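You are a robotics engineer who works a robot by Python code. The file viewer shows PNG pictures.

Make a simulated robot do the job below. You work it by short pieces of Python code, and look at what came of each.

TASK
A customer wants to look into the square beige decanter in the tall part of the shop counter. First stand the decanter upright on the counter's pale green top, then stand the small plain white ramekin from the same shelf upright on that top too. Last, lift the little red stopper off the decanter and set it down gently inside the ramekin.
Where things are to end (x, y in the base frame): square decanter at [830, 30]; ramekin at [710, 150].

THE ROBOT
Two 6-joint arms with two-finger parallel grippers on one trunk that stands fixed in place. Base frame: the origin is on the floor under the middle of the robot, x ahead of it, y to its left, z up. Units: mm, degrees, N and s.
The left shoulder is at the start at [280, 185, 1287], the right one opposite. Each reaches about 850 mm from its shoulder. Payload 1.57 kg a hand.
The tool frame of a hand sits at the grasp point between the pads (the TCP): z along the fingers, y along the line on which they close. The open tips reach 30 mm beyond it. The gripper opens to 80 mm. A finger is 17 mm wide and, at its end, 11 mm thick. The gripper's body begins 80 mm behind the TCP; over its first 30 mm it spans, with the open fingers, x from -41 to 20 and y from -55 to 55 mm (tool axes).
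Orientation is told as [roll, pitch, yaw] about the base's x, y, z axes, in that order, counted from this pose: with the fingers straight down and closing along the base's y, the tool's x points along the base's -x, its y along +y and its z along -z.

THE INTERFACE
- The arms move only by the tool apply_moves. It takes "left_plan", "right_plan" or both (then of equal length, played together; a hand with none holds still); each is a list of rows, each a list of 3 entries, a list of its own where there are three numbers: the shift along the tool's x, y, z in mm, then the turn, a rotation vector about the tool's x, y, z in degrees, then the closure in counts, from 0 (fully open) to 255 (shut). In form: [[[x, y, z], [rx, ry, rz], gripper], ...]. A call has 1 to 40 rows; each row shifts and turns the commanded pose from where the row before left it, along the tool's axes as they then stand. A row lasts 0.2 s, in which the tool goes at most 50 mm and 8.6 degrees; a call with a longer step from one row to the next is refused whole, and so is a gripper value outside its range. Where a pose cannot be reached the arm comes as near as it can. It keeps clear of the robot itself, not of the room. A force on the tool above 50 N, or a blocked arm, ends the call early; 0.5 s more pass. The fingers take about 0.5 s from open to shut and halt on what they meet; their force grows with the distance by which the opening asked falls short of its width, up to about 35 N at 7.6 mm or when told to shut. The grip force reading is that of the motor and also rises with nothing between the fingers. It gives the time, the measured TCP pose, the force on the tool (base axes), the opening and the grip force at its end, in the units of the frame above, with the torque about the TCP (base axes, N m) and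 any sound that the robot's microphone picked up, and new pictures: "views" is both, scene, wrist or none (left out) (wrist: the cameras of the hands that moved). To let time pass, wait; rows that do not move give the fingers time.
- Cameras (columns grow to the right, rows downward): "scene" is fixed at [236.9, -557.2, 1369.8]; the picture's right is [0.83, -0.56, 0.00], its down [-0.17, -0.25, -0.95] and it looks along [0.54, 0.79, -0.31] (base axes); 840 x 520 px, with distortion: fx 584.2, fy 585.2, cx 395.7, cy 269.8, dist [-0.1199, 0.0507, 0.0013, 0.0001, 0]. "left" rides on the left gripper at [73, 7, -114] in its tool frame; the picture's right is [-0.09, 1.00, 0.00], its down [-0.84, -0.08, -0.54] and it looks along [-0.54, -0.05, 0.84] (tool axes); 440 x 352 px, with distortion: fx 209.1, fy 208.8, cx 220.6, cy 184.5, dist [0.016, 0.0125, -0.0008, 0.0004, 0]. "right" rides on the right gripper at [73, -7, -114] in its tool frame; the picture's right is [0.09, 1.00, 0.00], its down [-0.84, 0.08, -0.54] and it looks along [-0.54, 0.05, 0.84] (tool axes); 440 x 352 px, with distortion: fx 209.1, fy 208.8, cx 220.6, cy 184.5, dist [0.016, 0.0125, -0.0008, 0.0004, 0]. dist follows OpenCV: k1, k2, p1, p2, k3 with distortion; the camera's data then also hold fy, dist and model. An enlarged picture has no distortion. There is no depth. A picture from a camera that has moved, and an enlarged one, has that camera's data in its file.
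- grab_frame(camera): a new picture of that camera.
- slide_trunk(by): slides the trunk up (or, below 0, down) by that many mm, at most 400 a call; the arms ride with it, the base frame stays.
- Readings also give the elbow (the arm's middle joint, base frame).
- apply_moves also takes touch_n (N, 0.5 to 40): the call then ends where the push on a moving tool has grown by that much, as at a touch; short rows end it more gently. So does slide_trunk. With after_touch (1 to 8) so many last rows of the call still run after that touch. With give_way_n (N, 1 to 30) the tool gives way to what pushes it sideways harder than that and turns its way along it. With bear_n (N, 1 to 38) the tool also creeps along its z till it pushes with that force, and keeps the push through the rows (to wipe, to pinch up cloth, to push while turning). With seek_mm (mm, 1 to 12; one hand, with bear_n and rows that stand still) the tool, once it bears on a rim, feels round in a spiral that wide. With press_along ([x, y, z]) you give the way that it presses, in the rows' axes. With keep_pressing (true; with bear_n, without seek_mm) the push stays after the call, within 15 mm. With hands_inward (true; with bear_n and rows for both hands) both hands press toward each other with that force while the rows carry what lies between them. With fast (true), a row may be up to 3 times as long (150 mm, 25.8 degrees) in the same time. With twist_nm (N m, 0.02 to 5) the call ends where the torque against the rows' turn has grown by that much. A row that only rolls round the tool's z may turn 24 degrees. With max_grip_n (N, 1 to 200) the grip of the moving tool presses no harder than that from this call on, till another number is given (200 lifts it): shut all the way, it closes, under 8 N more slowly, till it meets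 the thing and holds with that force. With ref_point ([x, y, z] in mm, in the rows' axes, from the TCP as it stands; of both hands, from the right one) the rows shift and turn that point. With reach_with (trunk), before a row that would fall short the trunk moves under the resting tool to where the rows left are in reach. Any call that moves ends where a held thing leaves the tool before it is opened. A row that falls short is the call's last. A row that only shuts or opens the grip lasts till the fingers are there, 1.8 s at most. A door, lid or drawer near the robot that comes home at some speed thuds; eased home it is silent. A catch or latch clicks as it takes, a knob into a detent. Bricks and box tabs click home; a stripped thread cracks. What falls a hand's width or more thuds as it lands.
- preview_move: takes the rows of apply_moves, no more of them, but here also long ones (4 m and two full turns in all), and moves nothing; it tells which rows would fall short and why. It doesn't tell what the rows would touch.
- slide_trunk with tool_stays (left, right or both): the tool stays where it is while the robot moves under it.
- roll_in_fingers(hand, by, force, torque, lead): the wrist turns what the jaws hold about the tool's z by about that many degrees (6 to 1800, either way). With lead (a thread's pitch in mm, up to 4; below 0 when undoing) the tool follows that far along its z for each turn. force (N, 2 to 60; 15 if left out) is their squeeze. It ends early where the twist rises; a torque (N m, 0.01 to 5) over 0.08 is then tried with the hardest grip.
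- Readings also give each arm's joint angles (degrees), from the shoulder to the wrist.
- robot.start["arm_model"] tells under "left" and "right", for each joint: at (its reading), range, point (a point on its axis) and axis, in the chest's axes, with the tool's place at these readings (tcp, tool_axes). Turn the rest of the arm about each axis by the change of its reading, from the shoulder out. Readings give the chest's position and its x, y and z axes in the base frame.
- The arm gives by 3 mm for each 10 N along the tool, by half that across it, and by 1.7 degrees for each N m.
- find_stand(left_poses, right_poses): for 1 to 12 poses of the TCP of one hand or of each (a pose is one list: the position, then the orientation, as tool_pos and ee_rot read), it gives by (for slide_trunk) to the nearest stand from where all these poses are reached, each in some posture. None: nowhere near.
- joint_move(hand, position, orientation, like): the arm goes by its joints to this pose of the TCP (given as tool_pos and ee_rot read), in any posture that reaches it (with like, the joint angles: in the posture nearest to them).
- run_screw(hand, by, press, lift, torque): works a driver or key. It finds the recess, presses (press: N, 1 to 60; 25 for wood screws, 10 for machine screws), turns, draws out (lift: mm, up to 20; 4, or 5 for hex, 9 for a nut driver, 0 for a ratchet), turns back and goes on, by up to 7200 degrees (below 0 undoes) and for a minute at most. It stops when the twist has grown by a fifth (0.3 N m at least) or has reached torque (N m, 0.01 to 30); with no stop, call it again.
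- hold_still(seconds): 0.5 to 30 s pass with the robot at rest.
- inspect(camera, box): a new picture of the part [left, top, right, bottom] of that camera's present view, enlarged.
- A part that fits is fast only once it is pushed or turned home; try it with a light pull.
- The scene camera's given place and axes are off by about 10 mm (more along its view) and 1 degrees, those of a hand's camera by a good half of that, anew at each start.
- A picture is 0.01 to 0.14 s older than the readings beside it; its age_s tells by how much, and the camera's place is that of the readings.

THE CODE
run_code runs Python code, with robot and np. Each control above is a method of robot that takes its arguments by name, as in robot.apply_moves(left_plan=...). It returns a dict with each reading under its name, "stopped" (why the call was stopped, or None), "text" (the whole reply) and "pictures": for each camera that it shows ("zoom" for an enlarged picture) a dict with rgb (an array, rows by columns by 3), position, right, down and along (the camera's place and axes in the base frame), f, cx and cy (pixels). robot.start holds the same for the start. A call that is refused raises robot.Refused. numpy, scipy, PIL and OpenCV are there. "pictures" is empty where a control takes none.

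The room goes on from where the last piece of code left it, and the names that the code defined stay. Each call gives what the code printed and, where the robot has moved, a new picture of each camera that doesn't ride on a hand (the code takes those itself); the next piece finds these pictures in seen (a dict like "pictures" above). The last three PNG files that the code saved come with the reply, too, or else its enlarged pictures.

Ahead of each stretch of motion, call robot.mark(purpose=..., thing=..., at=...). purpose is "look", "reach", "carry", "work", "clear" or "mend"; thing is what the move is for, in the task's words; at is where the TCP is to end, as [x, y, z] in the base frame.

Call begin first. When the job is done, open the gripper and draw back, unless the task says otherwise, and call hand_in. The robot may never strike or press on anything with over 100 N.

Request:
begin()

```text
The code runs in /workdir/runs/start0.
time_s: 0.0
left_tool_pos: [527.2, 304.6, 1381.3]
left_ee_rot: [0.0, 0.0, 0.0]
left_ft_force: [-0.1, -0.2, 0.4]
left_torque: [0.01, 0.02, 0.04]
left_grip_width: 79.6
left_grip_force: 0.0
left_joint angles: [25.8, -9.4, 0.0, 108.4, 0.0, 81.0, -25.8]
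left_elbow: [262.1, 176.2, 1617.3]
right_tool_pos: [590.7, -165.1, 1304.8]
right_ee_rot: [0.0, 0.0, 0.0]
right_ft_force: [0.0, 0.2, 0.5]
right_torque: [-0.02, -0.02, -0.01]
right_grip_width: 79.9
right_grip_force: 0.0
right_joint angles: [-3.8, -1.0, 0.0, 114.8, 0.0, 66.2, 3.8]
right_elbow: [312.3, -184.4, 1616.4]
trunk travel left (down, up): [-882.0, 108.0]
chest position: [280.0, -0.4, 1286.5]
chest axes: [[1.0, 0.0, -0.0001], [0.0, 1.0, 0.0], [0.0001, 0.0, 1.0]]
at 0 s; pictures: scene
```

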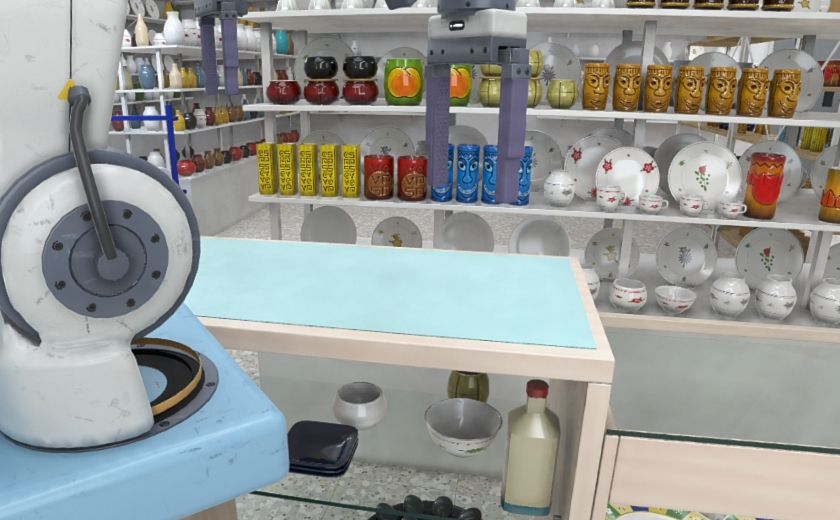

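```python
from PIL import Image
import json
print(robot.start.keys())
print(robot.start['arm_model'])
def save(p,name,scale=1):
    im=Image.fromarray(p['rgb'])
    if scale!=1: im=im.resize((int(im.width*scale),int(im.height*scale)),Image.LANCZOS)
    im.save(name)
L=robot.grab_frame(camera='left'); R=robot.grab_frame(camera='right')
print(L['text'])
L0=L['pictures']['left'];R0=R['pictures']['right']
print({k:v for k,v in L0.items() if k!='rgb'})
print({k:v for k,v in R0.items() if k!='rgb'})
S0=robot.start['pictures']['scene']
print({k:v for k,v in S0.items() if k!='rgb'})
save(L0,'l.png',2);save(R0,'r.png',2)
Z=robot.inspect(camera='scene',box=[270,320,630,520])['pictures']['zoom']
print({k:v for k,v in Z.items() if k!='rgb'})
save(Z,'z.png')
```

```text
dict_keys(['stopped', 'text', 'time_s', 'left_tool_pos', 'left_ee_rot', 'left_ft_force', 'left_torque', 'left_grip_width', 'left_grip_force', 'left_joint angles', 'left_elbow', 'right_tool_pos', 'right_ee_rot', 'right_ft_force', 'right_torque', 'right_grip_width', 'right_grip_force', 'right_joint angles', 'right_elbow', 'trunk travel left (down, up)', 'chest position', 'chest axes', 'pictures', 'arm_model'])
{'left': {'at': [25.81, -9.37, 0.0, 108.37, -0.01, 80.99, -25.81], 'range': [[-112.0, 112.0], [-18.0, 155.0], [0.0, 0.0], [2.0, 147.0], [-164.0, 164.0], [-115.0, 115.0], [-172.0, 172.0]], 'point': [[-0.1, 185.0, -99.9], [-0.1, 185.0, 0.1], [-14.6, 178.0, 97.4], [-16.8, 176.9, 330.1], [71.1, 219.4, 350.6], [247.3, 304.6, 319.6], [247.3, 304.7, 249.6]], 'axis': [[-0.0001, 0.0, 1.0], [-0.4354, 0.9003, 0.0], [0.0, 0.0, 0.0], [-0.4354, 0.9003, 0.0], [-0.8892, -0.43, 0.1563], [-0.4354, 0.9003, 0.0001], [-0.0002, -0.0002, 1.0]], 'slides': [False, False, False, False, False, False, False], 'tcp': [247.4, 304.7, 94.6], 'tool_axes':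 [[-1.0, 0.0, -0.0002], [0.0, 1.0, 0.0002], [0.0002, 0.0002, -1.0]]}, 'right': {'at': [-3.78, -1.01, 0.0, 114.82, 0.0, 66.18, 3.77], 'range': [[-112.0, 112.0], [-18.0, 155.0], [0.0, 0.0], [2.0, 147.0], [-164.0, 164.0], [-115.0, 115.0], [-172.0, 172.0]], 'point': [[-0.1, -185.0, -99.9], [-0.1, -185.0, 0.1], [-1.8, -185.1, 98.7], [29.5, -183.1, 329.3], [129.0, -176.5, 324.1], [309.9, -164.6, 244.1], [309.9, -164.6, 174.1]], 'axis': [[0.0001, 0.0, -1.0], [-0.0659, 0.9978, 0.0], [0.0, 0.0, 0.0], [-0.0659, 0.9978, 0.0], [0.9129, 0.0603, -0.4036], [-0.0659, 0.9978, 0.0], [0.0002, 0.0, -1.0]], 'slides': [False, False, False, False, False, False, False], 'tcp': [309.9, -164.6, 19.1], 'tool_axes': [[-1.0, 0.0, -0.0002], [0.0, 1.0, 0.0], [0.0002, 0.0, -1.0]]}}
taken
{'position': array([ 453.7,  312.3, 1495.1]), 'right': array([ 9.390e-02,  9.956e-01, -8.000e-04]), 'down': array([ 0.8368, -0.0784,  0.5418]), 'along': array([ 0.5393, -0.0516, -0.8405]), 'f': 209.1, 'cx': 220.6, 'cy': 184.5, 'fy': 208.8, 'dist': array([ 0.016 ,  0.0125, -0.0008,  0.0004,  0.    ]), 'model': 'radial', 'age_s': 0.052}
{'position': array([ 517.9, -171.2, 1420.1]), 'right': array([-9.200e-02,  9.957e-01, -2.000e-04]), 'down': array([0.8368, 0.0775, 0.5421]), 'along': array([ 0.5398,  0.0498, -0.8403]), 'f': 209.1, 'cx': 220.6, 'cy': 184.5, 'fy': 208.8, 'dist': array([ 0.016 ,  0.0125, -0.0008,  0.0004,  0.    ]), 'model': 'radial', 'age_s': 0.031}
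{'position': array([ 236.9, -557.2, 1369.8]), 'right': array([ 0.8267, -0.5627,  0.    ]), 'down': array([-0.172 , -0.2528, -0.9521]), 'along': array([ 0.5357,  0.7871, -0.3058]), 'f': 584.2, 'cx': 395.7, 'cy': 269.8, 'fy': 585.2, 'dist': array([-1.199e-01,  5.070e-02,  1.300e-03,  1.000e-04,  0.000e+00]), 'model': 'radial', 'age_s': 0.084}
{'position': array([ 236.9, -557.2, 1369.8]), 'right': array([ 0.8267, -0.5627,  0.    ]), 'down': array([-0.172 , -0.2528, -0.9521]), 'along': array([ 0.5357,  0.7871, -0.3058]), 'f': 1319.4, 'cx': 291.0, 'cy': -89.3, 'age_s': 0.084}
at 0 s; pictures: l.png, r.png, z.png
```

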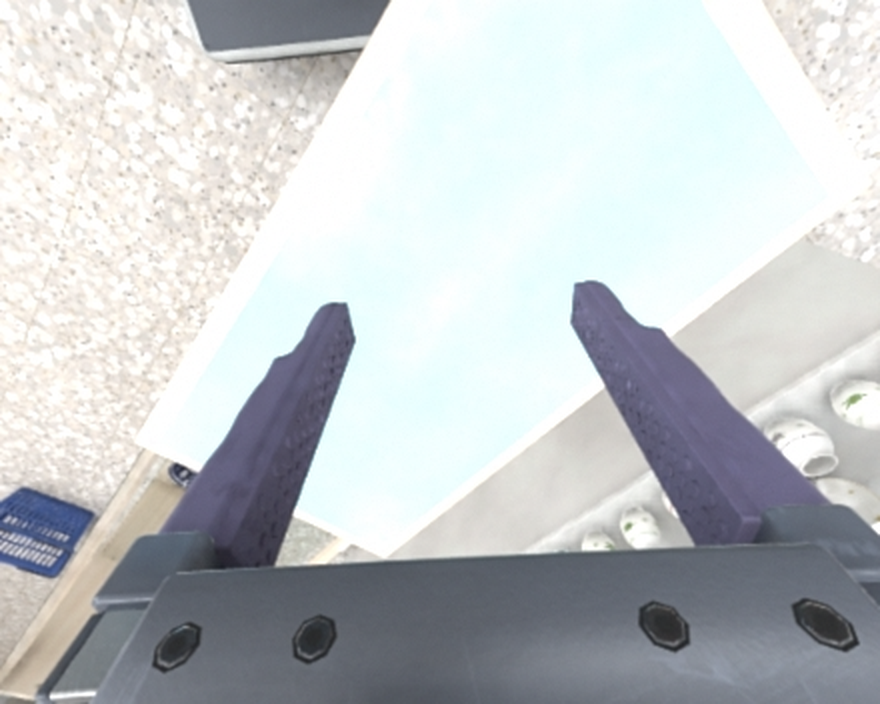

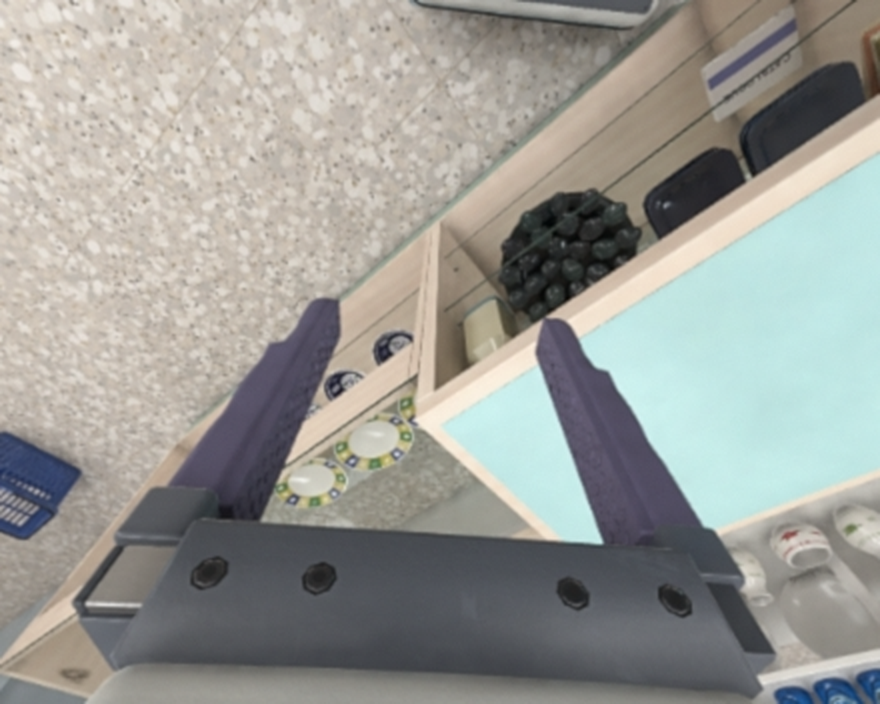

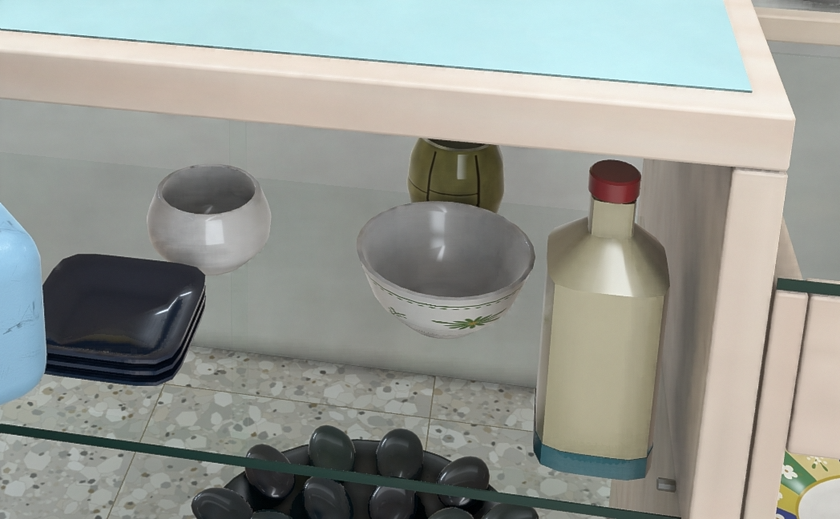

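```python
import cv2
from scipy.spatial.transform import Rotation as Rot
from scipy.optimize import least_squares
np.set_printoptions(precision=2,suppress=True)
def ray(p,u,v):
    fy=p.get('fy',p['f'])
    if 'dist' in p:
        K=np.array([[p['f'],0,p['cx']],[0,fy,p['cy']],[0,0,1.]])
        x,y=cv2.undistortPointsIter(np.array([[[u,v]]],float),K,np.array(p['dist'],float),None,None,(3,100,1e-9))[0,0]
    else: x,y=(u-p['cx'])/p['f'],(v-p['cy'])/fy
    d=x*np.array(p['right'])+y*np.array(p['down'])+np.array(p['along'])
    return np.array(p['position'],float),d/np.linalg.norm(d)
def proj(p,P):
    P=np.atleast_2d(np.array(P,float))-p['position']
    c=np.stack([P@p['right'],P@p['down'],P@p['along']],1)
    K=np.array([[p['f'],0,p['cx']],[0,p.get('fy',p['f']),p['cy']],[0,0,1.]])
    return cv2.projectPoints(c,np.zeros(3),np.zeros(3),K,np.array(p.get('dist',np.zeros(5)),float))[0][:,0]
def atz(p,u,v,z):
    o,d=ray(p,u,v); return o+d*(z-o[2])/d[2]
def tri(*obs):
    A=np.zeros((3,3));b=np.zeros(3);rs=[]
    for p,u,v in obs:
        o,d=ray(p,u,v);M=np.eye(3)-np.outer(d,d);A+=M;b+=M@o;rs.append((o,M))
    X=np.linalg.solve(A,b)
    return X,[round(float(np.linalg.norm(M@(X-o))),1) for o,M in rs]
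def zoom(cam,box,name):
    Z=robot.inspect(camera=cam,box=box)['pictures']['zoom'];save(Z,name);return Z
Za=zoom('scene',[480,230,680,410],'a.png')
Zb=zoom('right',[170,90,310,230],'b.png')
Zc=zoom('scene',[460,360,660,520],'c.png')
for z in (Za,Zb,Zc): print(z['rgb'].shape)
```

```text
(519, 840, 3)
(351, 440, 3)
(519, 840, 3)
at 0 s; pictures: a.png, b.png, c.png
```

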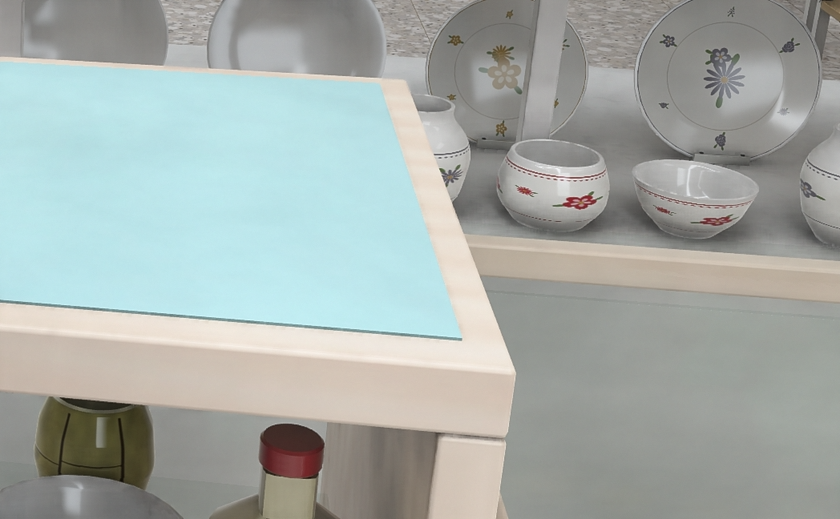

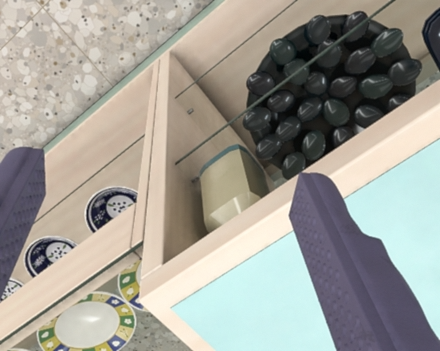

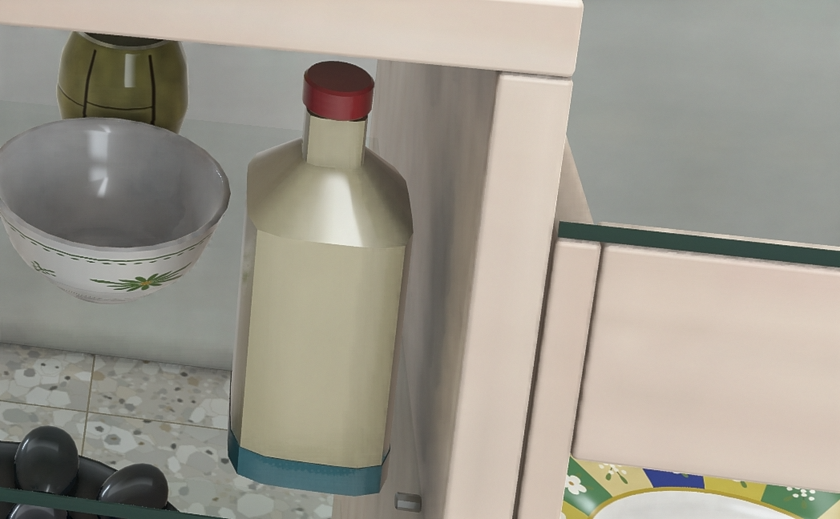

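```python
g,e=tri((Za,462,338),(Zb,171,307));print('green corner',g,e)
w,e=tri((Za,515,372),(Zb,139,299));print('wood corner top',w,e)
print('wood corner bottom',tri((Za,508,434),(Zb,141,280)))
print('far green corner',tri((Za,381,83),(L0,385/2,545/2)))
print('far wood corner',tri((Za,405,80),(L0,385/2,558/2)))
print('wood corner L',tri((Za,515,372),(Zb,139,299),(L0,136/2,440/2)))
print('peg',tri((Zc,407,502),(Zb,193,180)))
for z in (g[2],):
    print('scene green edge',atz(Za,462,338,z),atz(Za,0,301,z),atz(S0,197,316,z),atz(Za,381,83,z),atz(Za,0,62,z))
    print('right green edge',atz(Zb,171,307,z),atz(Zb,440,138,z),atz(R0,879/2,155/2,z),atz(R0,557/2,540/2,z))
    print('left', atz(L0,136/2,440/2,z),atz(L0,385/2,558/2,z),atz(L0,872/2,182/2,z),atz(L0,390/2,0,z))
print('dec base front right',tri((Zc,379,493),(Zb,201,167)))
print('dec base front left',tri((Zc,238,474),(Zb,238,144)))
```

```text
green corner [ 836.65 -141.83 1044.42] [0.8, 0.8]
wood corner top [ 833.34 -172.32 1040.69] [0.4, 0.4]
wood corner bottom (array([ 835.1 , -171.82, 1009.26]), [0.6, 0.6])
far green corner (array([1118.81,  146.18, 1040.23]), [7.6, 7.6])
far wood corner (array([1144.92,  143.48, 1042.75]), [2.7, 2.7])
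wood corner L (array([ 833.63, -171.22, 1037.51]), [2.3, 2.6, 4.5])
peg (array([ 851.11, -106.15,  739.71]), [5.3, 5.3])
scene green edge [ 835.29 -141.93 1044.42] [ 686.1     8.94 1044.42] [ 438.61  261.63 1044.42] [1128.24  148.61 1044.42] [ 942.82  338.72 1044.42]
right green edge [ 837.57 -142.25 1044.42] [ 651.99   46.   1044.42] [ 530.22  172.44 1044.42] [1037.15   44.72 1044.42]
left [ 822.45 -159.19 1044.42] [1137.65  145.6  1044.42] [ 567.78  719.24 1044.42] [ 386.27  276.67 1044.42]
dec base front right (array([ 828.84, -100.88,  750.81]), [0.6, 0.6])
dec base front left (array([787.87, -52.35, 748.04]), [4.4, 4.4])
at 0 s; pictures: none, as the robot has not moved
```

```python
O=np.array([833.5,-172.,0]);ang=np.radians(44.6)
D=np.array([np.cos(ang),np.sin(ang),0]);A=np.array([-np.sin(ang),np.cos(ang),0]);U=np.array([0,0,1.])
def toC(P): P=np.array(P)-O; return np.array([P@D,P@A,P[...,2]]).T
def fromC(d,a,z): return O+d*D+a*A+z*U
print(toC([280,-185,1287]),toC([280,185,1287]),toC([830,30,1042]),toC([710,150,1042]),toC(S0['position']))
Zd=zoom('scene',[470,370,610,456],'a.png')
Ze=zoom('scene',[460,434,600,520],'b.png')
Zf=zoom('scene',[290,365,430,451],'c.png')
```

```text
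[-403.23  379.39 1287.  ] [-143.44  642.84 1287.  ] [ 139.34  146.29 1042.  ] [ 138.16  315.99 1042.  ] [-695.26  144.63 1369.8 ]
at 0 s; pictures: a.png, b.png, c.png
```

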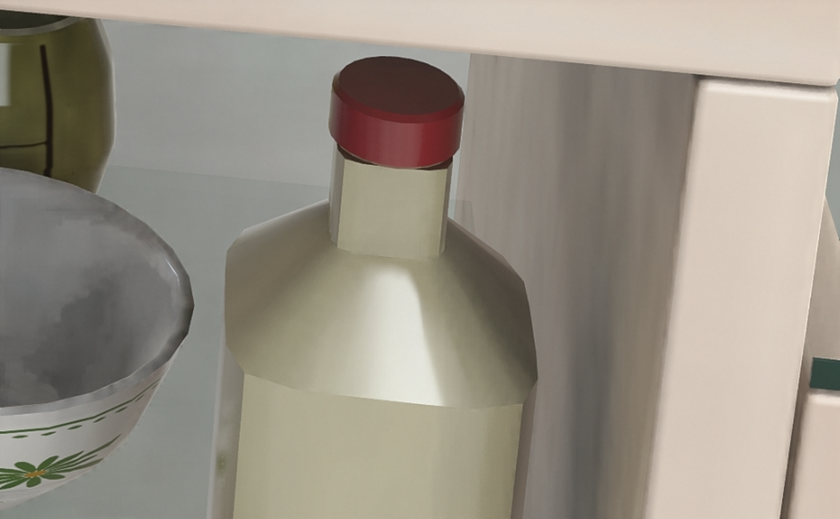

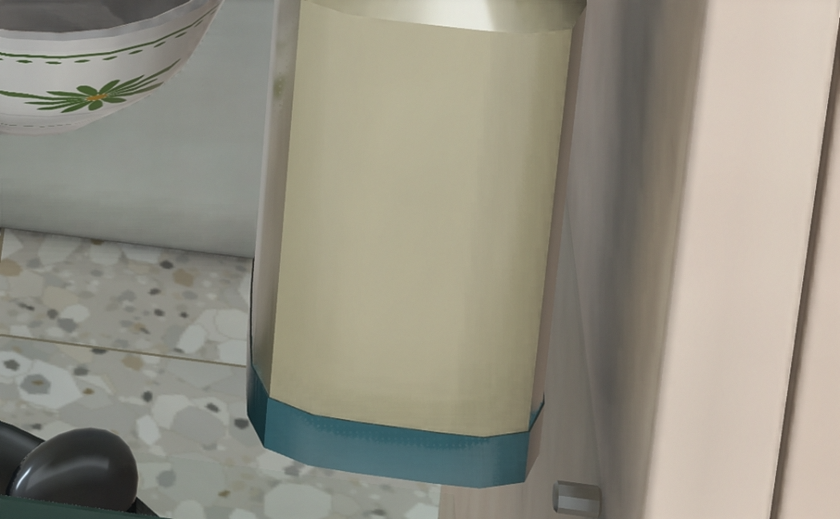

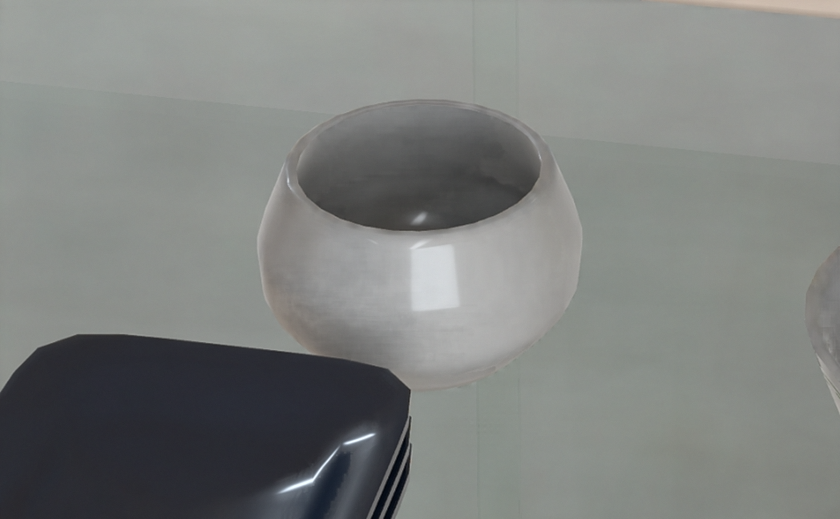

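```python
def atd(p,u,v,d):
    o,r=ray(p,u,v); t=(d-(o-O)@D)/(r@D); return o+t*r
zs=748
for nm,(u,v) in dict(fl=(265,447),fl2=(310,467),fr2=(482,488),fr=(525,482),l=(247,410),r=(540,440)).items(): print(nm,toC(atz(Ze,u,v,zs)))
print('shelf edge',toC(atz(Z,0,425,zs)),toC(atz(Z,600,507,zs)),toC(atz(Zb,176,164,zs)),toC(atz(Zb,392,0,zs)))
dc=88
for nm,(u,v) in dict(topc=(398,86),capl=(329,110),capr=(465,112),neckl=(331,190),neckr=(450,195),shl=(225,300),shr=(535,330)).items(): print(nm,toC(atd(Zd,u,v,dc)))
print('cap front top/bottom',toC(atd(Zd,398,120,dc-17)),toC(atd(Zd,396,168,dc-17)))
print('neck front bottom',toC(atd(Zd,390,256,dc-16)))
print('shoulder front',toC(atd(Zd,385,400,dc-41)))
print('wall inner',toC(atd(Zd,697,80,0)),toC(atd(Ze,640,500,0)))
print('ramekin bottom front',toC(atz(Zf,425,391,zs)))
for h in (45,55,60,65):
    print(h,'rim',[toC(atz(Zf,u,v,zs+h)) for u,v in ((286,170),(554,168),(420,99),(420,241))])
for h in (15,25,30):
    print(h,'belly',[toC(atz(Zf,u,v,zs+h)) for u,v in ((257,245),(583,245))])
print('plates',[toC(atz(Z,u,v,zs+h)) for u,v,h in ((200,268,35),(70,255,35),(170,363,35),(170,385,15))])
print('bowl',[toC(atz(Z,u,v,zs+h)) for u,v,h in ((440,338,0),(357,248,60),(535,256,60),(445,202,60),(440,300,60))])
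Zg=zoom('right',[300,10,440,130],'a.png')
Zh=zoom('scene',[180,300,440,520],'b.png')
```

```text
fl [ 49.75 121.63 748.  ]
fl2 [ 44.39 109.74 748.  ]
fr2 [ 45.24  65.11 748.  ]
fr [ 49.72  53.84 748.  ]
l [ 63.35 126.69 748.  ]
r [ 66.81  48.97 748.  ]
shelf edge [ 16.15 491.48 748.  ] [ 17.55  83.6  748.  ] [ 22.08  28.35 748.  ] [ 19.28 359.1  748.  ]
topc [ 88.    86.58 950.37]
capl [ 88.   103.02 941.78]
capr [ 88.    69.75 944.84]
neckl [ 88.   100.98 919.  ]
neckr [ 88.    71.56 920.94]
shl [ 88.   125.58 883.72]
shr [ 88.    47.59 884.51]
cap front top/bottom [ 71.    87.16 950.11] [ 71.    86.66 936.73]
neck front bottom [ 72.    86.23 911.21]
shoulder front [ 47.    86.41 885.83]
wall inner [   0.     29.74 1005.76] [  0.    32.42 788.75]
ramekin bottom front [221.71 393.12 748.  ]
45 rim [array([270.58, 452.1 , 793.  ]), array([288.94, 365.73, 793.  ]), array([325.57, 420.83, 793.  ]), array([236.14, 397.62, 793.  ])]
55 rim [array([253.84, 446.77, 803.  ]), array([271.88, 361.9 , 803.  ]), array([307.87, 416.04, 803.  ]), array([219.99, 393.23, 803.  ])]
60 rim [array([245.46, 444.1 , 808.  ]), array([263.35, 359.98, 808.  ]), array([299.02, 413.64, 808.  ]), array([211.92, 391.04, 808.  ])]
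65 rim [array([237.09, 441.44, 813.  ]), array([254.81, 358.07, 813.  ]), array([290.17, 411.25, 813.  ]), array([203.84, 388.85, 813.  ])]
15 belly [array([271.63, 463.41, 763.  ]), array([292.64, 356.88, 763.  ])]
25 belly [array([255.69, 458.15, 773.  ]), array([276.36, 353.38, 773.  ])]
30 belly [array([247.73, 455.53, 778.  ]), array([268.22, 351.63, 778.  ])]
plates [array([178.76, 390.25, 783.  ]), array([176.49, 497.37, 783.  ]), array([ 59.85, 380.36, 783.  ]), array([ 61.77, 381.5 , 763.  ])]
bowl [array([174.24, 199.62, 748.  ]), array([191.72, 267.46, 808.  ]), array([207.08, 131.83, 808.  ]), array([274.22, 206.36, 808.  ]), array([135.33, 198.27, 808.  ])]
at 0 s; pictures: a.png, b.png
```

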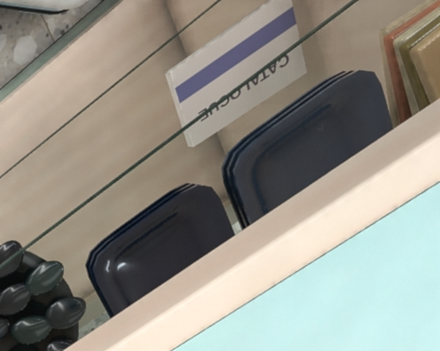

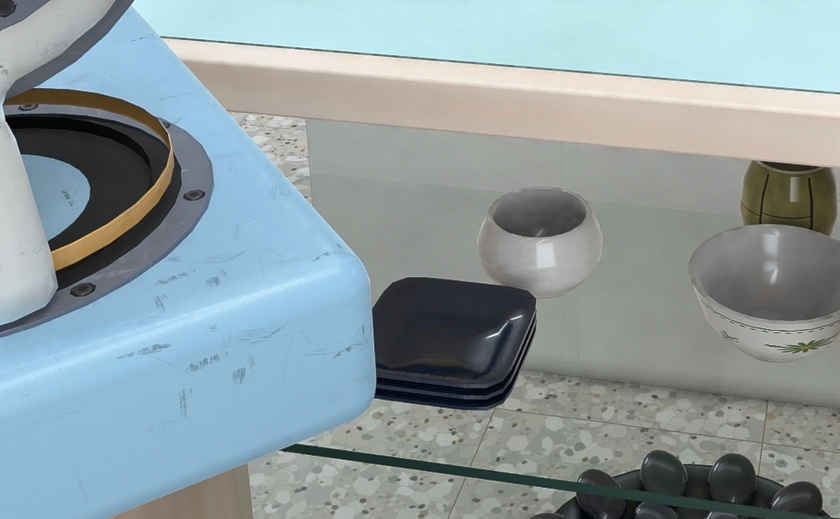

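```python
print('cam R in scene',proj(S0,R0['position']),'tcp',proj(S0,robot.start['right_tool_pos']))
Zi=zoom('scene',[400,60,560,220],'a.png')
Zj=zoom('scene',[280,0,600,200],'b.png')
Zk=zoom('scene',[150,0,310,110],'c.png')
t=np.array(robot.start['right_tool_pos']);tl=np.array(robot.start['left_tool_pos'])
print(proj(Zi,[t+[sx*8.5,sy*40,-30] for sy in (1,-1) for sx in (-1,1)]))
print(proj(Zk,[tl+[sx*8.5,sy*40,-30] for sy in (1,-1) for sx in (-1,1)]))
for z in (1170,1187,1200): print(z,'plate corner',atz(S0,287,420,z),atz(S0,186,305,z),'ring',atz(S0,218,378,z),atz(S0,70,450,z))
def R_of(rpy): return Rot.from_euler('xyz',rpy,degrees=True).as_matrix()@np.diag([-1.,1,-1])
def rpy_of(R): return Rot.from_matrix(R@np.diag([-1.,1,-1])).as_euler('xyz',degrees=True)
AM=robot.start['arm_model']
def fk(h,q,cz):
    m=AM[h];Rm=np.eye(3);T=np.zeros(3);pts=[]
    for i in range(7):
        p=np.array(m['point'][i]);pts.append(Rm@p+T)
        ax=np.array(m['axis'][i])
        if np.linalg.norm(ax)==0: continue
        r=Rot.from_rotvec(ax/np.linalg.norm(ax)*np.radians(q[i]-m['at'][i])).as_matrix()
        T=Rm@(p-r@p)+T;Rm=Rm@r
    c=np.array([280,-0.4,cz])
    return Rm@np.array(m['tcp'])+T+c,Rm@np.array(m['tool_axes']).T,np.array(pts)+c
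def ik(h,P,R,cz,q0):
    idx=[0,1,3,4,5,6];rg=np.array(AM[h]['range'])[idx]
    def f(x):
        q=np.zeros(7);q[idx]=x;p,r,_=fk(h,q,cz)
        return np.r_[p-P,200*Rot.from_matrix(r@R.T).as_rotvec()]
    s=least_squares(f,np.clip(np.array(q0,float)[idx],rg[:,0]+.01,rg[:,1]-.01),bounds=(rg[:,0],rg[:,1]))
    q=np.zeros(7);q[idx]=s.x;return q,np.linalg.norm(s.fun)
```

```text
cam R in scene [[415.35  17.45]] tcp [[476.17 159.8 ]]
[[288.45 416.61]
 [332.04 411.26]
 [474.89 459.05]
 [520.57 452.25]]
[[362.41 463.15]
 [411.2  462.57]
 [441.09 467.59]
 [492.78 466.91]]
1170 plate corner [ 358.17 -258.15 1170.  ] [ 359.84  -20.7  1170.  ] ring [ 339.36 -180.33 1170.  ] [ 236.63 -219.42 1170.  ]
1187 plate corner [ 347.85 -283.59 1187.  ] [ 349.38  -66.35 1187.  ] ring [ 330.65 -212.4  1187.  ] [ 236.65 -248.16 1187.  ]
1200 plate corner [ 339.96 -303.05 1200.  ] [ 341.38 -101.26 1200.  ] ring [ 323.98 -236.92 1200.  ] [ 236.67 -270.14 1200.  ]
at 0 s; pictures: a.png, b.png, c.png
```

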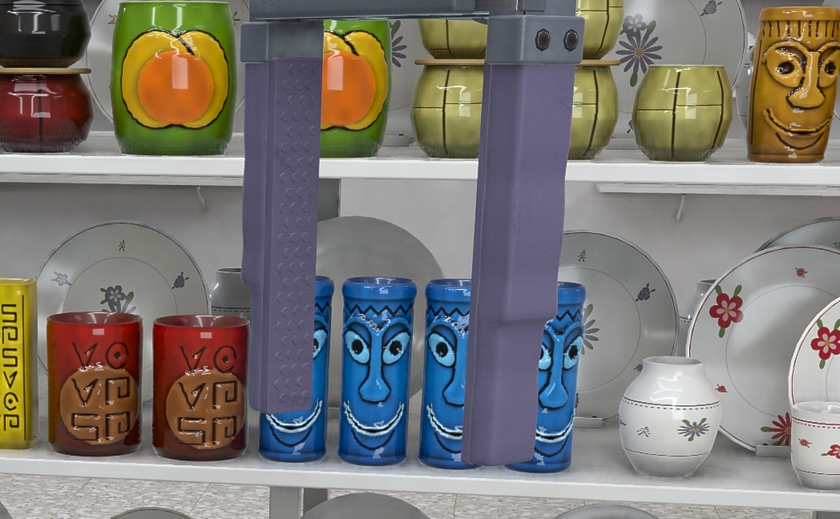

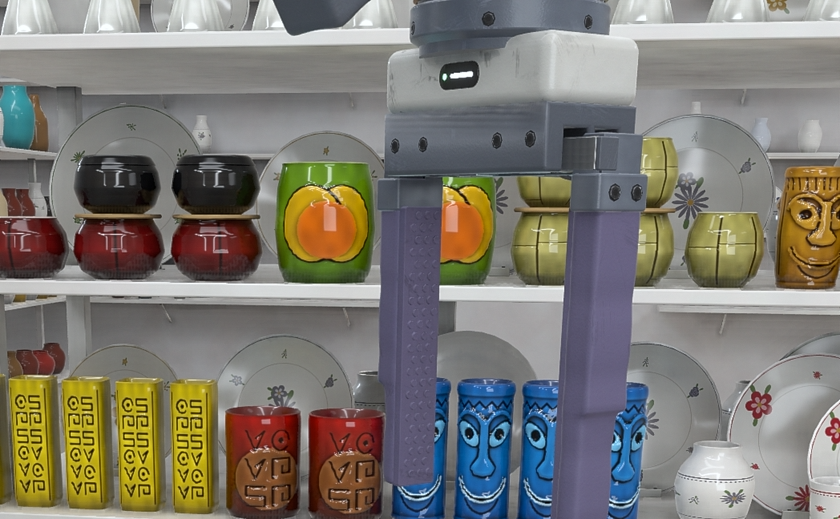

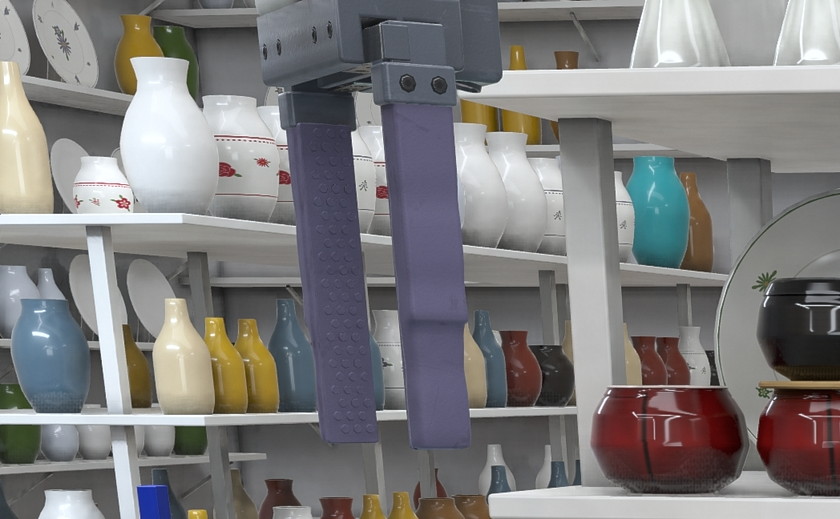

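```python
from scipy.interpolate import CubicSpline, PchipInterpolator
from scipy.spatial.transform import Slerp, RotationSpline
st=dict(robot.start)
def pose(h): return np.array(st[h+'_tool_pos'],float),R_of(st[h+'_ee_rot'])
def upd(r,show=True):
    global st
    st.update({k:v for k,v in r.items()})
    if show:
        print('stopped',r['stopped'],'t',r.get('time_s'),'chest',r.get('chest position'))
        for h in ('left','right'):
            if h+'_tool_pos' in r: print(h,r[h+'_tool_pos'],'C',toC(r[h+'_tool_pos']),r[h+'_ee_rot'],'F',r.get(h+'_ft_force'),'T',r.get(h+'_torque'),'w',r.get(h+'_grip_width'),r.get(h+'_grip_force'),r.get(h+'_joint angles'))
    return r
def Rt(tilt,yaw=44.6,roll=0):
    # fingers point 'tilt' below level toward base heading yaw; roll about the level heading
    hd=np.array([np.cos(np.radians(yaw)),np.sin(np.radians(yaw)),0])
    return Rot.from_rotvec(hd*np.radians(roll)).as_matrix()@R_of([0,-(90-tilt),yaw])
def cnt(w): return float(np.clip((80-w)/80*255,0,255))
def rows_of(P0,R0_,Ps,Rs,gs):
    out=[];P,R=P0,R0_
    for p,r,g in zip(Ps,Rs,gs):
        out.append([(R.T@(p-P)).round(3).tolist(),np.degrees(Rot.from_matrix(R.T@r).as_rotvec()).round(3).tolist(),int(round(g))]);P,R=p,r
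    return out
def path(P0,R0_,wps,v=38,w=7,n=None,ramp=2.0):
    Ps=np.array([P0]+[p for p,_ in wps],float);Rs=Rot.from_matrix([R0_]+[r for _,r in wps])
    seg=[max(np.linalg.norm(Ps[i+1]-Ps[i])/v,np.degrees((Rs[i].inv()*Rs[i+1]).magnitude())/w,1e-3) for i in range(len(wps))]
    s=np.r_[0,np.cumsum(seg)];fp=PchipInterpolator(s,toC(Ps));fr=Slerp(s,Rs)
    ss=np.linspace(0,s[-1],600);pp=fp(ss);rr=fr(ss)
    ds=np.maximum(np.linalg.norm(np.diff(pp,axis=0),axis=1)/v,np.degrees((rr[:-1].inv()*rr[1:]).magnitude())/w)+1e-9
    cs=np.r_[0,np.cumsum(ds)]
    if n is None: n=int(np.ceil(cs[-1]+ramp))
    k=np.arange(n)+.5;vel=np.minimum(1,np.minimum(k,n-k)/ramp);fr_=np.cumsum(vel)/vel.sum()
    sk=np.clip(np.interp(fr_*cs[-1],cs,ss),0,s[-1])
    return [fromC(*c) for c in fp(sk)],list(fr(sk).as_matrix())
grip={'left':0,'right':0}
def plan(h,wps,g=None,**k):
    P0,R0_=pose(h);Ps,Rs=path(P0,R0_,wps,**k)
    g=grip[h] if g is None else g
    return rows_of(P0,R0_,Ps,Rs,[g]*len(Ps)),Ps,Rs
def chk(h,Ps,Rs,cz=None,q=None,every=1):
    q=st[h+'_joint angles'] if q is None else q;cz=st['chest position'][2] if cz is None else cz
    for i,(p,r) in enumerate(zip(Ps,Rs)):
        q,e=ik(h,p,r,cz,q);_,_,pts=fk(h,q,cz)
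        if i%every==0 or i==len(Ps)-1: print(i,toC(p).round(),q.round(),round(e,1),'wr',toC(pts[5]).round(),'el',toC(pts[3]).round())
    return q
rows,Ps,Rs=plan('right',[(fromC(-105,118,1020),Rt(28,33)),(fromC(-40,86,922),Rt(0))])
chk('right',Ps,Rs)
print(robot.preview_move(right_plan=rows)['text'])
```

```text
0 [-168.  174. 1297.] [ -3.  -1.   0. 117.   0.  63.   2.] 0.0 wr [-173.  177. 1522.] el [-382.  360. 1616.]
1 [-167.  171. 1274.] [ -2.  -2.   0. 123.   2.  53.  -2.] 0.0 wr [-188.  181. 1498.] el [-386.  363. 1616.]
2 [-164.  166. 1244.] [ -0.  -2.   0. 130.   6.  41. -10.] 0.0 wr [-207.  186. 1464.] el [-386.  362. 1616.]
3 [-160.  161. 1215.] [  2.  -0.   0. 137.  15.  28. -23.] 0.0 wr [-224.  189. 1429.] el [-380.  354. 1615.]
4 [-155.  156. 1186.] [  4.   4.   0. 142.  40.  16. -53.] 0.0 wr [-240.  191. 1392.] el [-367.  337. 1612.]
5 [-149.  150. 1159.] [   7.    9.    0.  146.   98.   15. -117.] 0.0 wr [-254.  190. 1354.] el [-348.  309. 1605.]
6 [-142.  145. 1132.] [  10.   18.    0.  147.  123.   24. -148.] 7.2 wr [-262.  180. 1317.] el [-326.  270. 1589.]
7 [-135.  139. 1105.] [  13.   27.    0.  147.  132.   36. -165.] 10.6 wr [-272.  171. 1276.] el [-306.  225. 1563.]
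8 [-126.  133. 1080.] [  16.   35.    0.  146.  132.   47. -172.] 15.9 wr [-282.  163. 1242.] el [-296.  188. 1534.]
9 [-118.  127. 1055.] [  19.   43.    0.  140.  126.   52. -172.] 31.6 wr [-284.  139. 1209.] el [-292.  154. 1502.]
10 [-109.  121. 1031.] [  21.   51.    0.  133.  119.   57. -172.] 45.2 wr [-285.  114. 1171.] el [-290.  125. 1464.]
11 [-100.  114. 1007.] [  23.   60.    0.  125.  114.   63. -172.] 53.2 wr [-287.   92. 1126.] el [-290.   99. 1419.]
12 [-87. 108. 985.] [  24.   70.    0.  116.  110.   70. -172.] 55.1 wr [-287.   75. 1074.] el [-289.   80. 1368.]
13 [-73. 101. 963.] [  24.   79.    0.  106.  108.   77. -172.] 53.1 wr [-281.   62. 1020.] el [-285.   72. 1314.]
14 [-57.  93. 942.] [  23.   89.    0.   94.  107.   84. -172.] 46.8 wr [-271.   54.  965.] el [-279.   74. 1258.]
15 [-44.  88. 927.] [  22.   96.    0.   84.  108.   89. -172.] 39.0 wr [-261.   51.  926.] el [-275.   83. 1217.]
16 [-40.  86. 922.] [  21.   98.    0.   81.  109.   91. -172.] 35.8 wr [-257.   50.  913.] el [-274.   87. 1204.]
right hand would fall short: row 7, 8, 9, 10, 11, 12, 13, 14, 15, 16, 17 (row 7: joint 3 at its end (1 is at the shoulder); short by 26.0 mm and 6.0 degrees; another posture of the arm reaches the last pose; with reach_with the robot looks for a place from which the rows are in reach)
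at 0 s; pictures: scene
```

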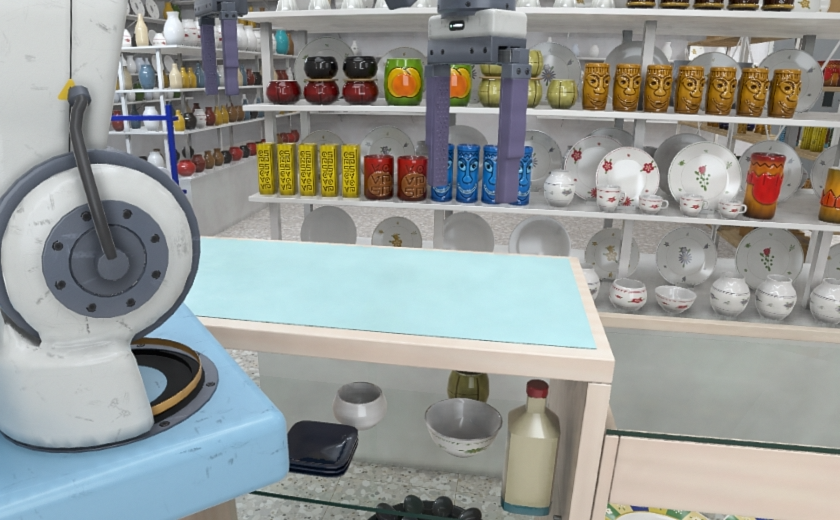

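```python
cz=st['chest position'][2]
qs=np.array(st['right_joint angles'])
for nm,P,R in (('pre',fromC(-70,88,922),Rt(0)),('grasp',fromC(78,86,922),Rt(0)),('out',fromC(-85,95,935),Rt(0)),('mid',fromC(-85,95,1080),Rt(0,35)),('up',fromC(-85,110,1240),Rt(0,25)),('up',fromC(-85,110,1240),Rt(0,44.6)),('place',fromC(130,146,1215),Rt(0)),('place',fromC(130,146,1215),Rt(0,25))):
    q,e=ik('right',P,R,cz,[20,95,0,85,-68,-85,0]);print(nm,q.round(),round(e,1))
qB,e=ik('right',fromC(-70,88,922),Rt(0),cz,[20,95,0,85,-68,-85,0])
for s in np.linspace(0,1,11):
    q=qs+(qB-qs)*s;p,r,pts=fk('right',q,cz);print(round(s,1),toC(p).round(),'tip',toC(p+30*r[:,2]).round(),rpy_of(r).round(),q.round())
```

```text
pre [ 25.  96.   0.  93. -70. -93.  -9.] 0.0
grasp [  4.  98.   0.  76. -49. -86.   5.] 0.0
out [ 27.  94.   0.  98. -72. -94. -11.] 0.0
mid [ 24.  70.   0. 128. -60. -99. -15.] 0.0
up [ 19.  37.   0. 147. -47. -94.  -3.] 16.3
up [ 26.  37.   0. 138. -71. -88.   4.] 0.0
place [ -8.  47.   0. 115. -38. -76.  11.] 0.0
place [-18.  46.   0. 122.  -7. -77.   1.] 0.0
0.0 [-168.  176. 1306.] tip [-168.  176. 1276.] [-0. -0. -0.] [ -4.  -1.   0. 115.   0.  66.   4.]
0.1 [-139.   97. 1263.] tip [-138.   92. 1234.] [-6. -8.  3.] [ -1.   9.   0. 113.  -7.  50.   3.]
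0.2 [-114.   28. 1219.] tip [-110.   19. 1191.] [-11. -16.   9.] [  2.  18.   0. 110. -14.  34.   1.]
0.3 [ -90.  -26. 1172.] tip [ -84.  -39. 1146.] [-15. -22.  17.] [  5.  28.   0. 108. -21.  18.   0.]
0.4 [ -68.  -63. 1122.] tip [ -58.  -77. 1097.] [-19. -29.  26.] [  8.  38.   0. 106. -28.   2.  -1.]
0.5 [ -48.  -79. 1071.] tip [ -34.  -92. 1048.] [-21. -35.  36.] [ 11.  48.   0. 104. -35. -14.  -2.]
0.6 [ -34.  -74. 1021.] tip [ -15.  -85. 1000.] [-22. -42.  45.] [ 13.  57.   0. 102. -42. -29.  -4.]
0.7 [-27. -49. 977.] tip [ -4. -58. 960.] [-23. -51.  53.] [ 16.  67.   0. 100. -49. -45.  -5.]
0.8 [-30. -10. 944.] tip [ -3. -15. 932.] [-23. -62.  60.] [ 19.  77.   0.  97. -56. -61.  -6.]
0.9 [-44.  38. 926.] tip [-15.  36. 919.] [-23. -75.  65.] [ 22.  87.   0.  95. -63. -77.  -7.]
solution.py:74: UserWarning: Gimbal lock detected. Setting third angle to zero since it is not possible to uniquely determine all angles.
1.0 [-70.  88. 922.] tip [-40.  88. 922.] [ 45. -90.   0.] [ 25.  96.   0.  93. -70. -93.  -9.]
at 0 s; pictures: none, as the robot has not moved
```

```python
import warnings;warnings.filterwarnings('ignore')
def ikpos(h,P,qw,cz,q0):
    def f(x): return fk(h,[x[0],x[1],0,x[2],*qw],cz)[0]-P
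    s=least_squares(f,np.array(q0)[[0,1,3]]);x=s.x
    return np.array([x[0],x[1],0,x[2],*qw])
def ease(n,ramp=2.):
    k=np.arange(n)+.5;vel=np.minimum(1,np.minimum(k,n-k)/ramp);return np.cumsum(vel)/vel.sum()
P0,Rr0=pose('right')
Pm,Rm=fromC(-88,100,975),Rt(22,40)
qM,e=ik('right',Pm,Rm,cz,qB);print(qM)
Ps=[];Rs=[];q=qs
for s in ease(15):
    P=P0+(Pm-P0)*s+D*22*np.sin(np.pi*s)-A*15*np.sin(np.pi*s)
    qw=qs[4:]+(qM[4:]-qs[4:])*np.array([s**1.7,s,s])
    q=ikpos('right',P,qw,cz,q);r=fk('right',q,cz)[1];Ps.append(P);Rs.append(r)
    print(toC(P).round(),rpy_of(r).round(),q.round())
rows1=rows_of(P0,Rr0,Ps,Rs,[80]*len(Ps))
print(max(np.linalg.norm(r[0]) for r in rows1),max(np.linalg.norm(r[1]) for r in rows1))
P2,R2=path(Ps[-1],Rs[-1],[(fromC(-40,86,922),Rt(0)),(fromC(78,86,922),Rt(0))])
rows2=rows_of(Ps[-1],Rs[-1],P2,R2,[80]*len(P2))
pv=robot.preview_move(right_plan=rows1+rows2);print(pv)
```

```text
[ 23.08  72.76   0.   122.16 -58.73 -75.29 -13.74]
[-165.  173. 1298.] [ 0. -1.  0.] [ -4.  -1.   0. 116.  -0.  63.   3.]
[-157.  166. 1279.] [-0. -5.  2.] [ -4.  -0.   0. 120.  -1.  55.   2.]
[-145.  157. 1254.] [ -2. -10.   6.] [ -5.   1.   0. 124.  -2.  44.   1.]
[-135.  148. 1229.] [ -4. -15.  10.] [ -6.   3.   0. 128.  -5.  34.  -0.]
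[-125.  140. 1203.] [ -6. -19.  15.] [ -6.   6.   0. 132.  -8.  23.  -2.]
[-117.  132. 1178.] [ -8. -22.  21.] [ -5.  10.   0. 135. -12.  12.  -3.]
[-109.  126. 1153.] [-10. -25.  26.] [ -4.  15.   0. 137. -16.   1.  -4.]
[-103.  120. 1127.] [-11. -28.  31.] [ -2.  21.   0. 139. -21. -10.  -6.]
[ -98.  115. 1102.] [-11. -32.  36.] [  1.  27.   0. 140. -26. -21.  -7.]
[ -95.  111. 1076.] [-11. -36.  39.] [  5.  34.   0. 139. -31. -32.  -8.]
[ -92.  107. 1051.] [ -9. -42.  41.] [  9.  42.   0. 138. -38. -43. -10.]
[ -90.  105. 1026.] [ -6. -49.  42.] [ 14.  51.   0. 135. -44. -54. -11.]
[ -89.  102. 1000.] [ -3. -58.  41.] [ 19.  61.   0. 130. -51. -64. -12.]
[-88. 101. 981.] [ -1. -65.  40.] [ 22.  70.   0. 124. -57. -73. -13.]
[-88. 100. 975.] [  0. -68.  40.] [ 23.  73.   0. 122. -59. -75. -14.]
29.179437503145945 9.031130327926842
{'stopped': None, 'text': 'every row is in reach', 'every row is in reach': '', 'pictures': {}}
at 0 s; pictures: scene
```

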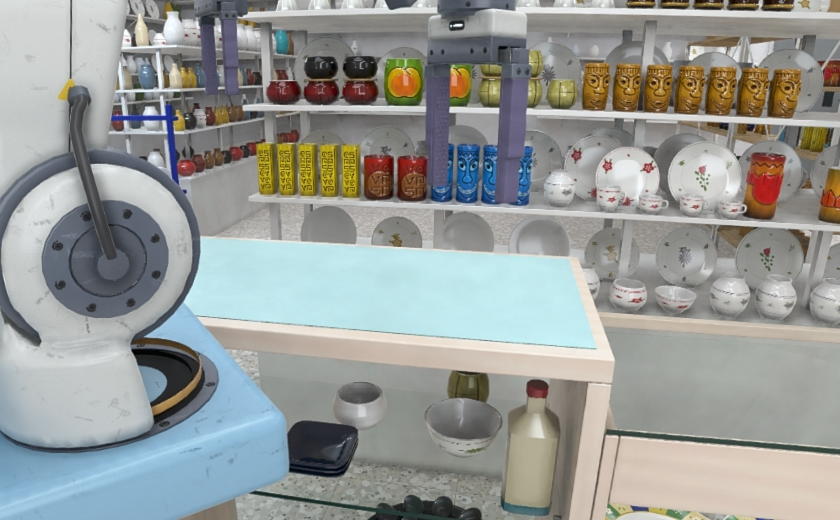

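```python
Ps=[];Rs=[];q=qs
for s in ease(17):
    P=P0+(Pm-P0)*s+D*22*np.sin(np.pi*s)-A*15*np.sin(np.pi*s)
    qw=qs[4:]+(qM[4:]-qs[4:])*np.array([s**1.7,s,s])
    q=ikpos('right',P,qw,cz,q);r=fk('right',q,cz)[1];Ps.append(P);Rs.append(r)
rows1=rows_of(P0,Rr0,Ps,Rs,[80]*len(Ps))
P2,R2=path(Ps[-1],Rs[-1],[(fromC(-40,86,922),Rt(0)),(fromC(78,86,922),Rt(0))])
pv=robot.preview_move(right_plan=rows1+rows_of(Ps[-1],Rs[-1],P2,R2,[80]*len(P2)));print(pv['text'])
assert 'every row' in pv['text']
robot.mark(purpose='reach',thing='square beige decanter',at=fromC(78,86,922).round().tolist())
r=upd(robot.apply_moves(right_plan=rows1,views='wrist'));grip['right']=80
R1=r['pictures']['right'];save(R1,'r.png',2)
```

```text
every row is in reach
stopped None t 3.9 chest [280.1, -0.4, 1286.5]
left [527.4, 304.6, 1381.2] C [ 116.69  554.28 1381.2 ] [0.0, 0.0, 0.0] F [0.7, -0.1, -0.7] T [-0.04, 0.0, 0.01] w 79.6 0.0 [25.8, -9.4, 0.0, 108.4, 0.0, 81.0, -25.8]
right [698.9, -161.9, 976.7] C [-88.75 101.7  976.7 ] [0.5, -68.1, 39.5] F [0.7, 0.1, -0.4] T [-0.03, -0.01, 0.0] w 55.1 0.1 [23.0, 72.6, 0.0, 122.7, -58.6, -75.6, -13.8]
at 4 s; pictures: scene, r.png
```

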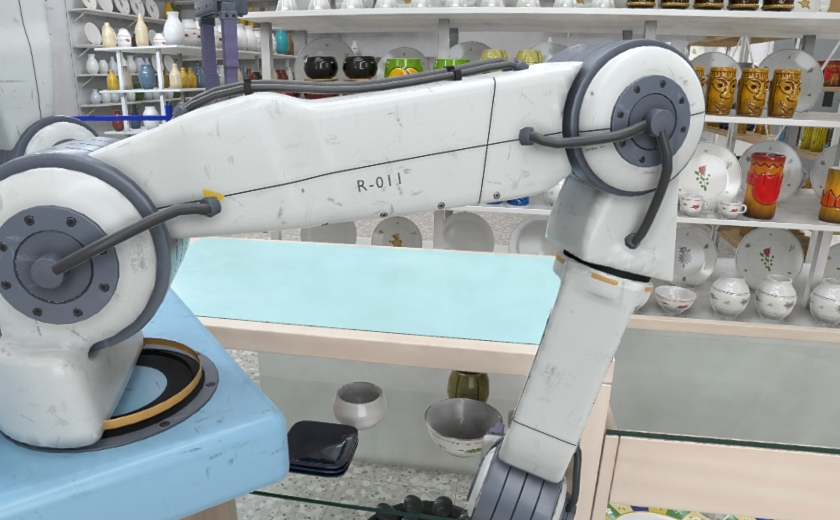

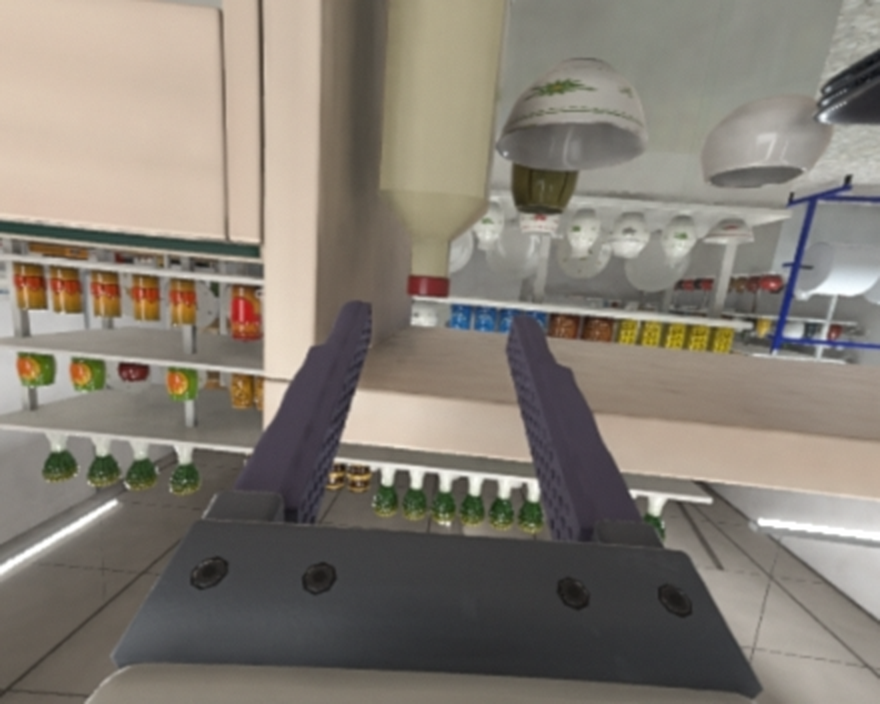

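```python
Z1a=zoom('right',[155,80,280,180],'a.png');save(Z1a,'a.png',2)
Z1b=zoom('right',[340,20,440,100],'b.png');save(Z1b,'b.png',2)
Z1c=zoom('right',[230,20,340,108],'c.png');save(Z1c,'c.png',2)
Z1d=zoom('right',[110,160,210,240],'d.png');save(Z1d,'d.png',2)
save(Z1a,'a.png',2)
P,R=pose('right');pose1=(P,R)
print('tips',2*proj(Z1a,[P+R@[sx*8.5,sy*27.55,30] for sy in (1,-1) for sx in (-1,1)]))
print('cap',2*proj(Z1a,[fromC(88,103,944),fromC(88,69.8,944),fromC(71,86.5,950),fromC(71,86.5,936.7),fromC(72,86.3,911.2),fromC(47,86.4,885.8)]))
```

```text
tips [[708.42 676.97]
 [737.6  540.29]
 [218.3  637.05]
 [218.86 495.6 ]]
cap [[527.56 422.32]
 [366.89 408.77]
 [440.14 444.54]
 [445.67 374.69]
 [455.77 237.97]
 [461.11  61.86]]
at 4 s; pictures: c.png, d.png, a.png
```

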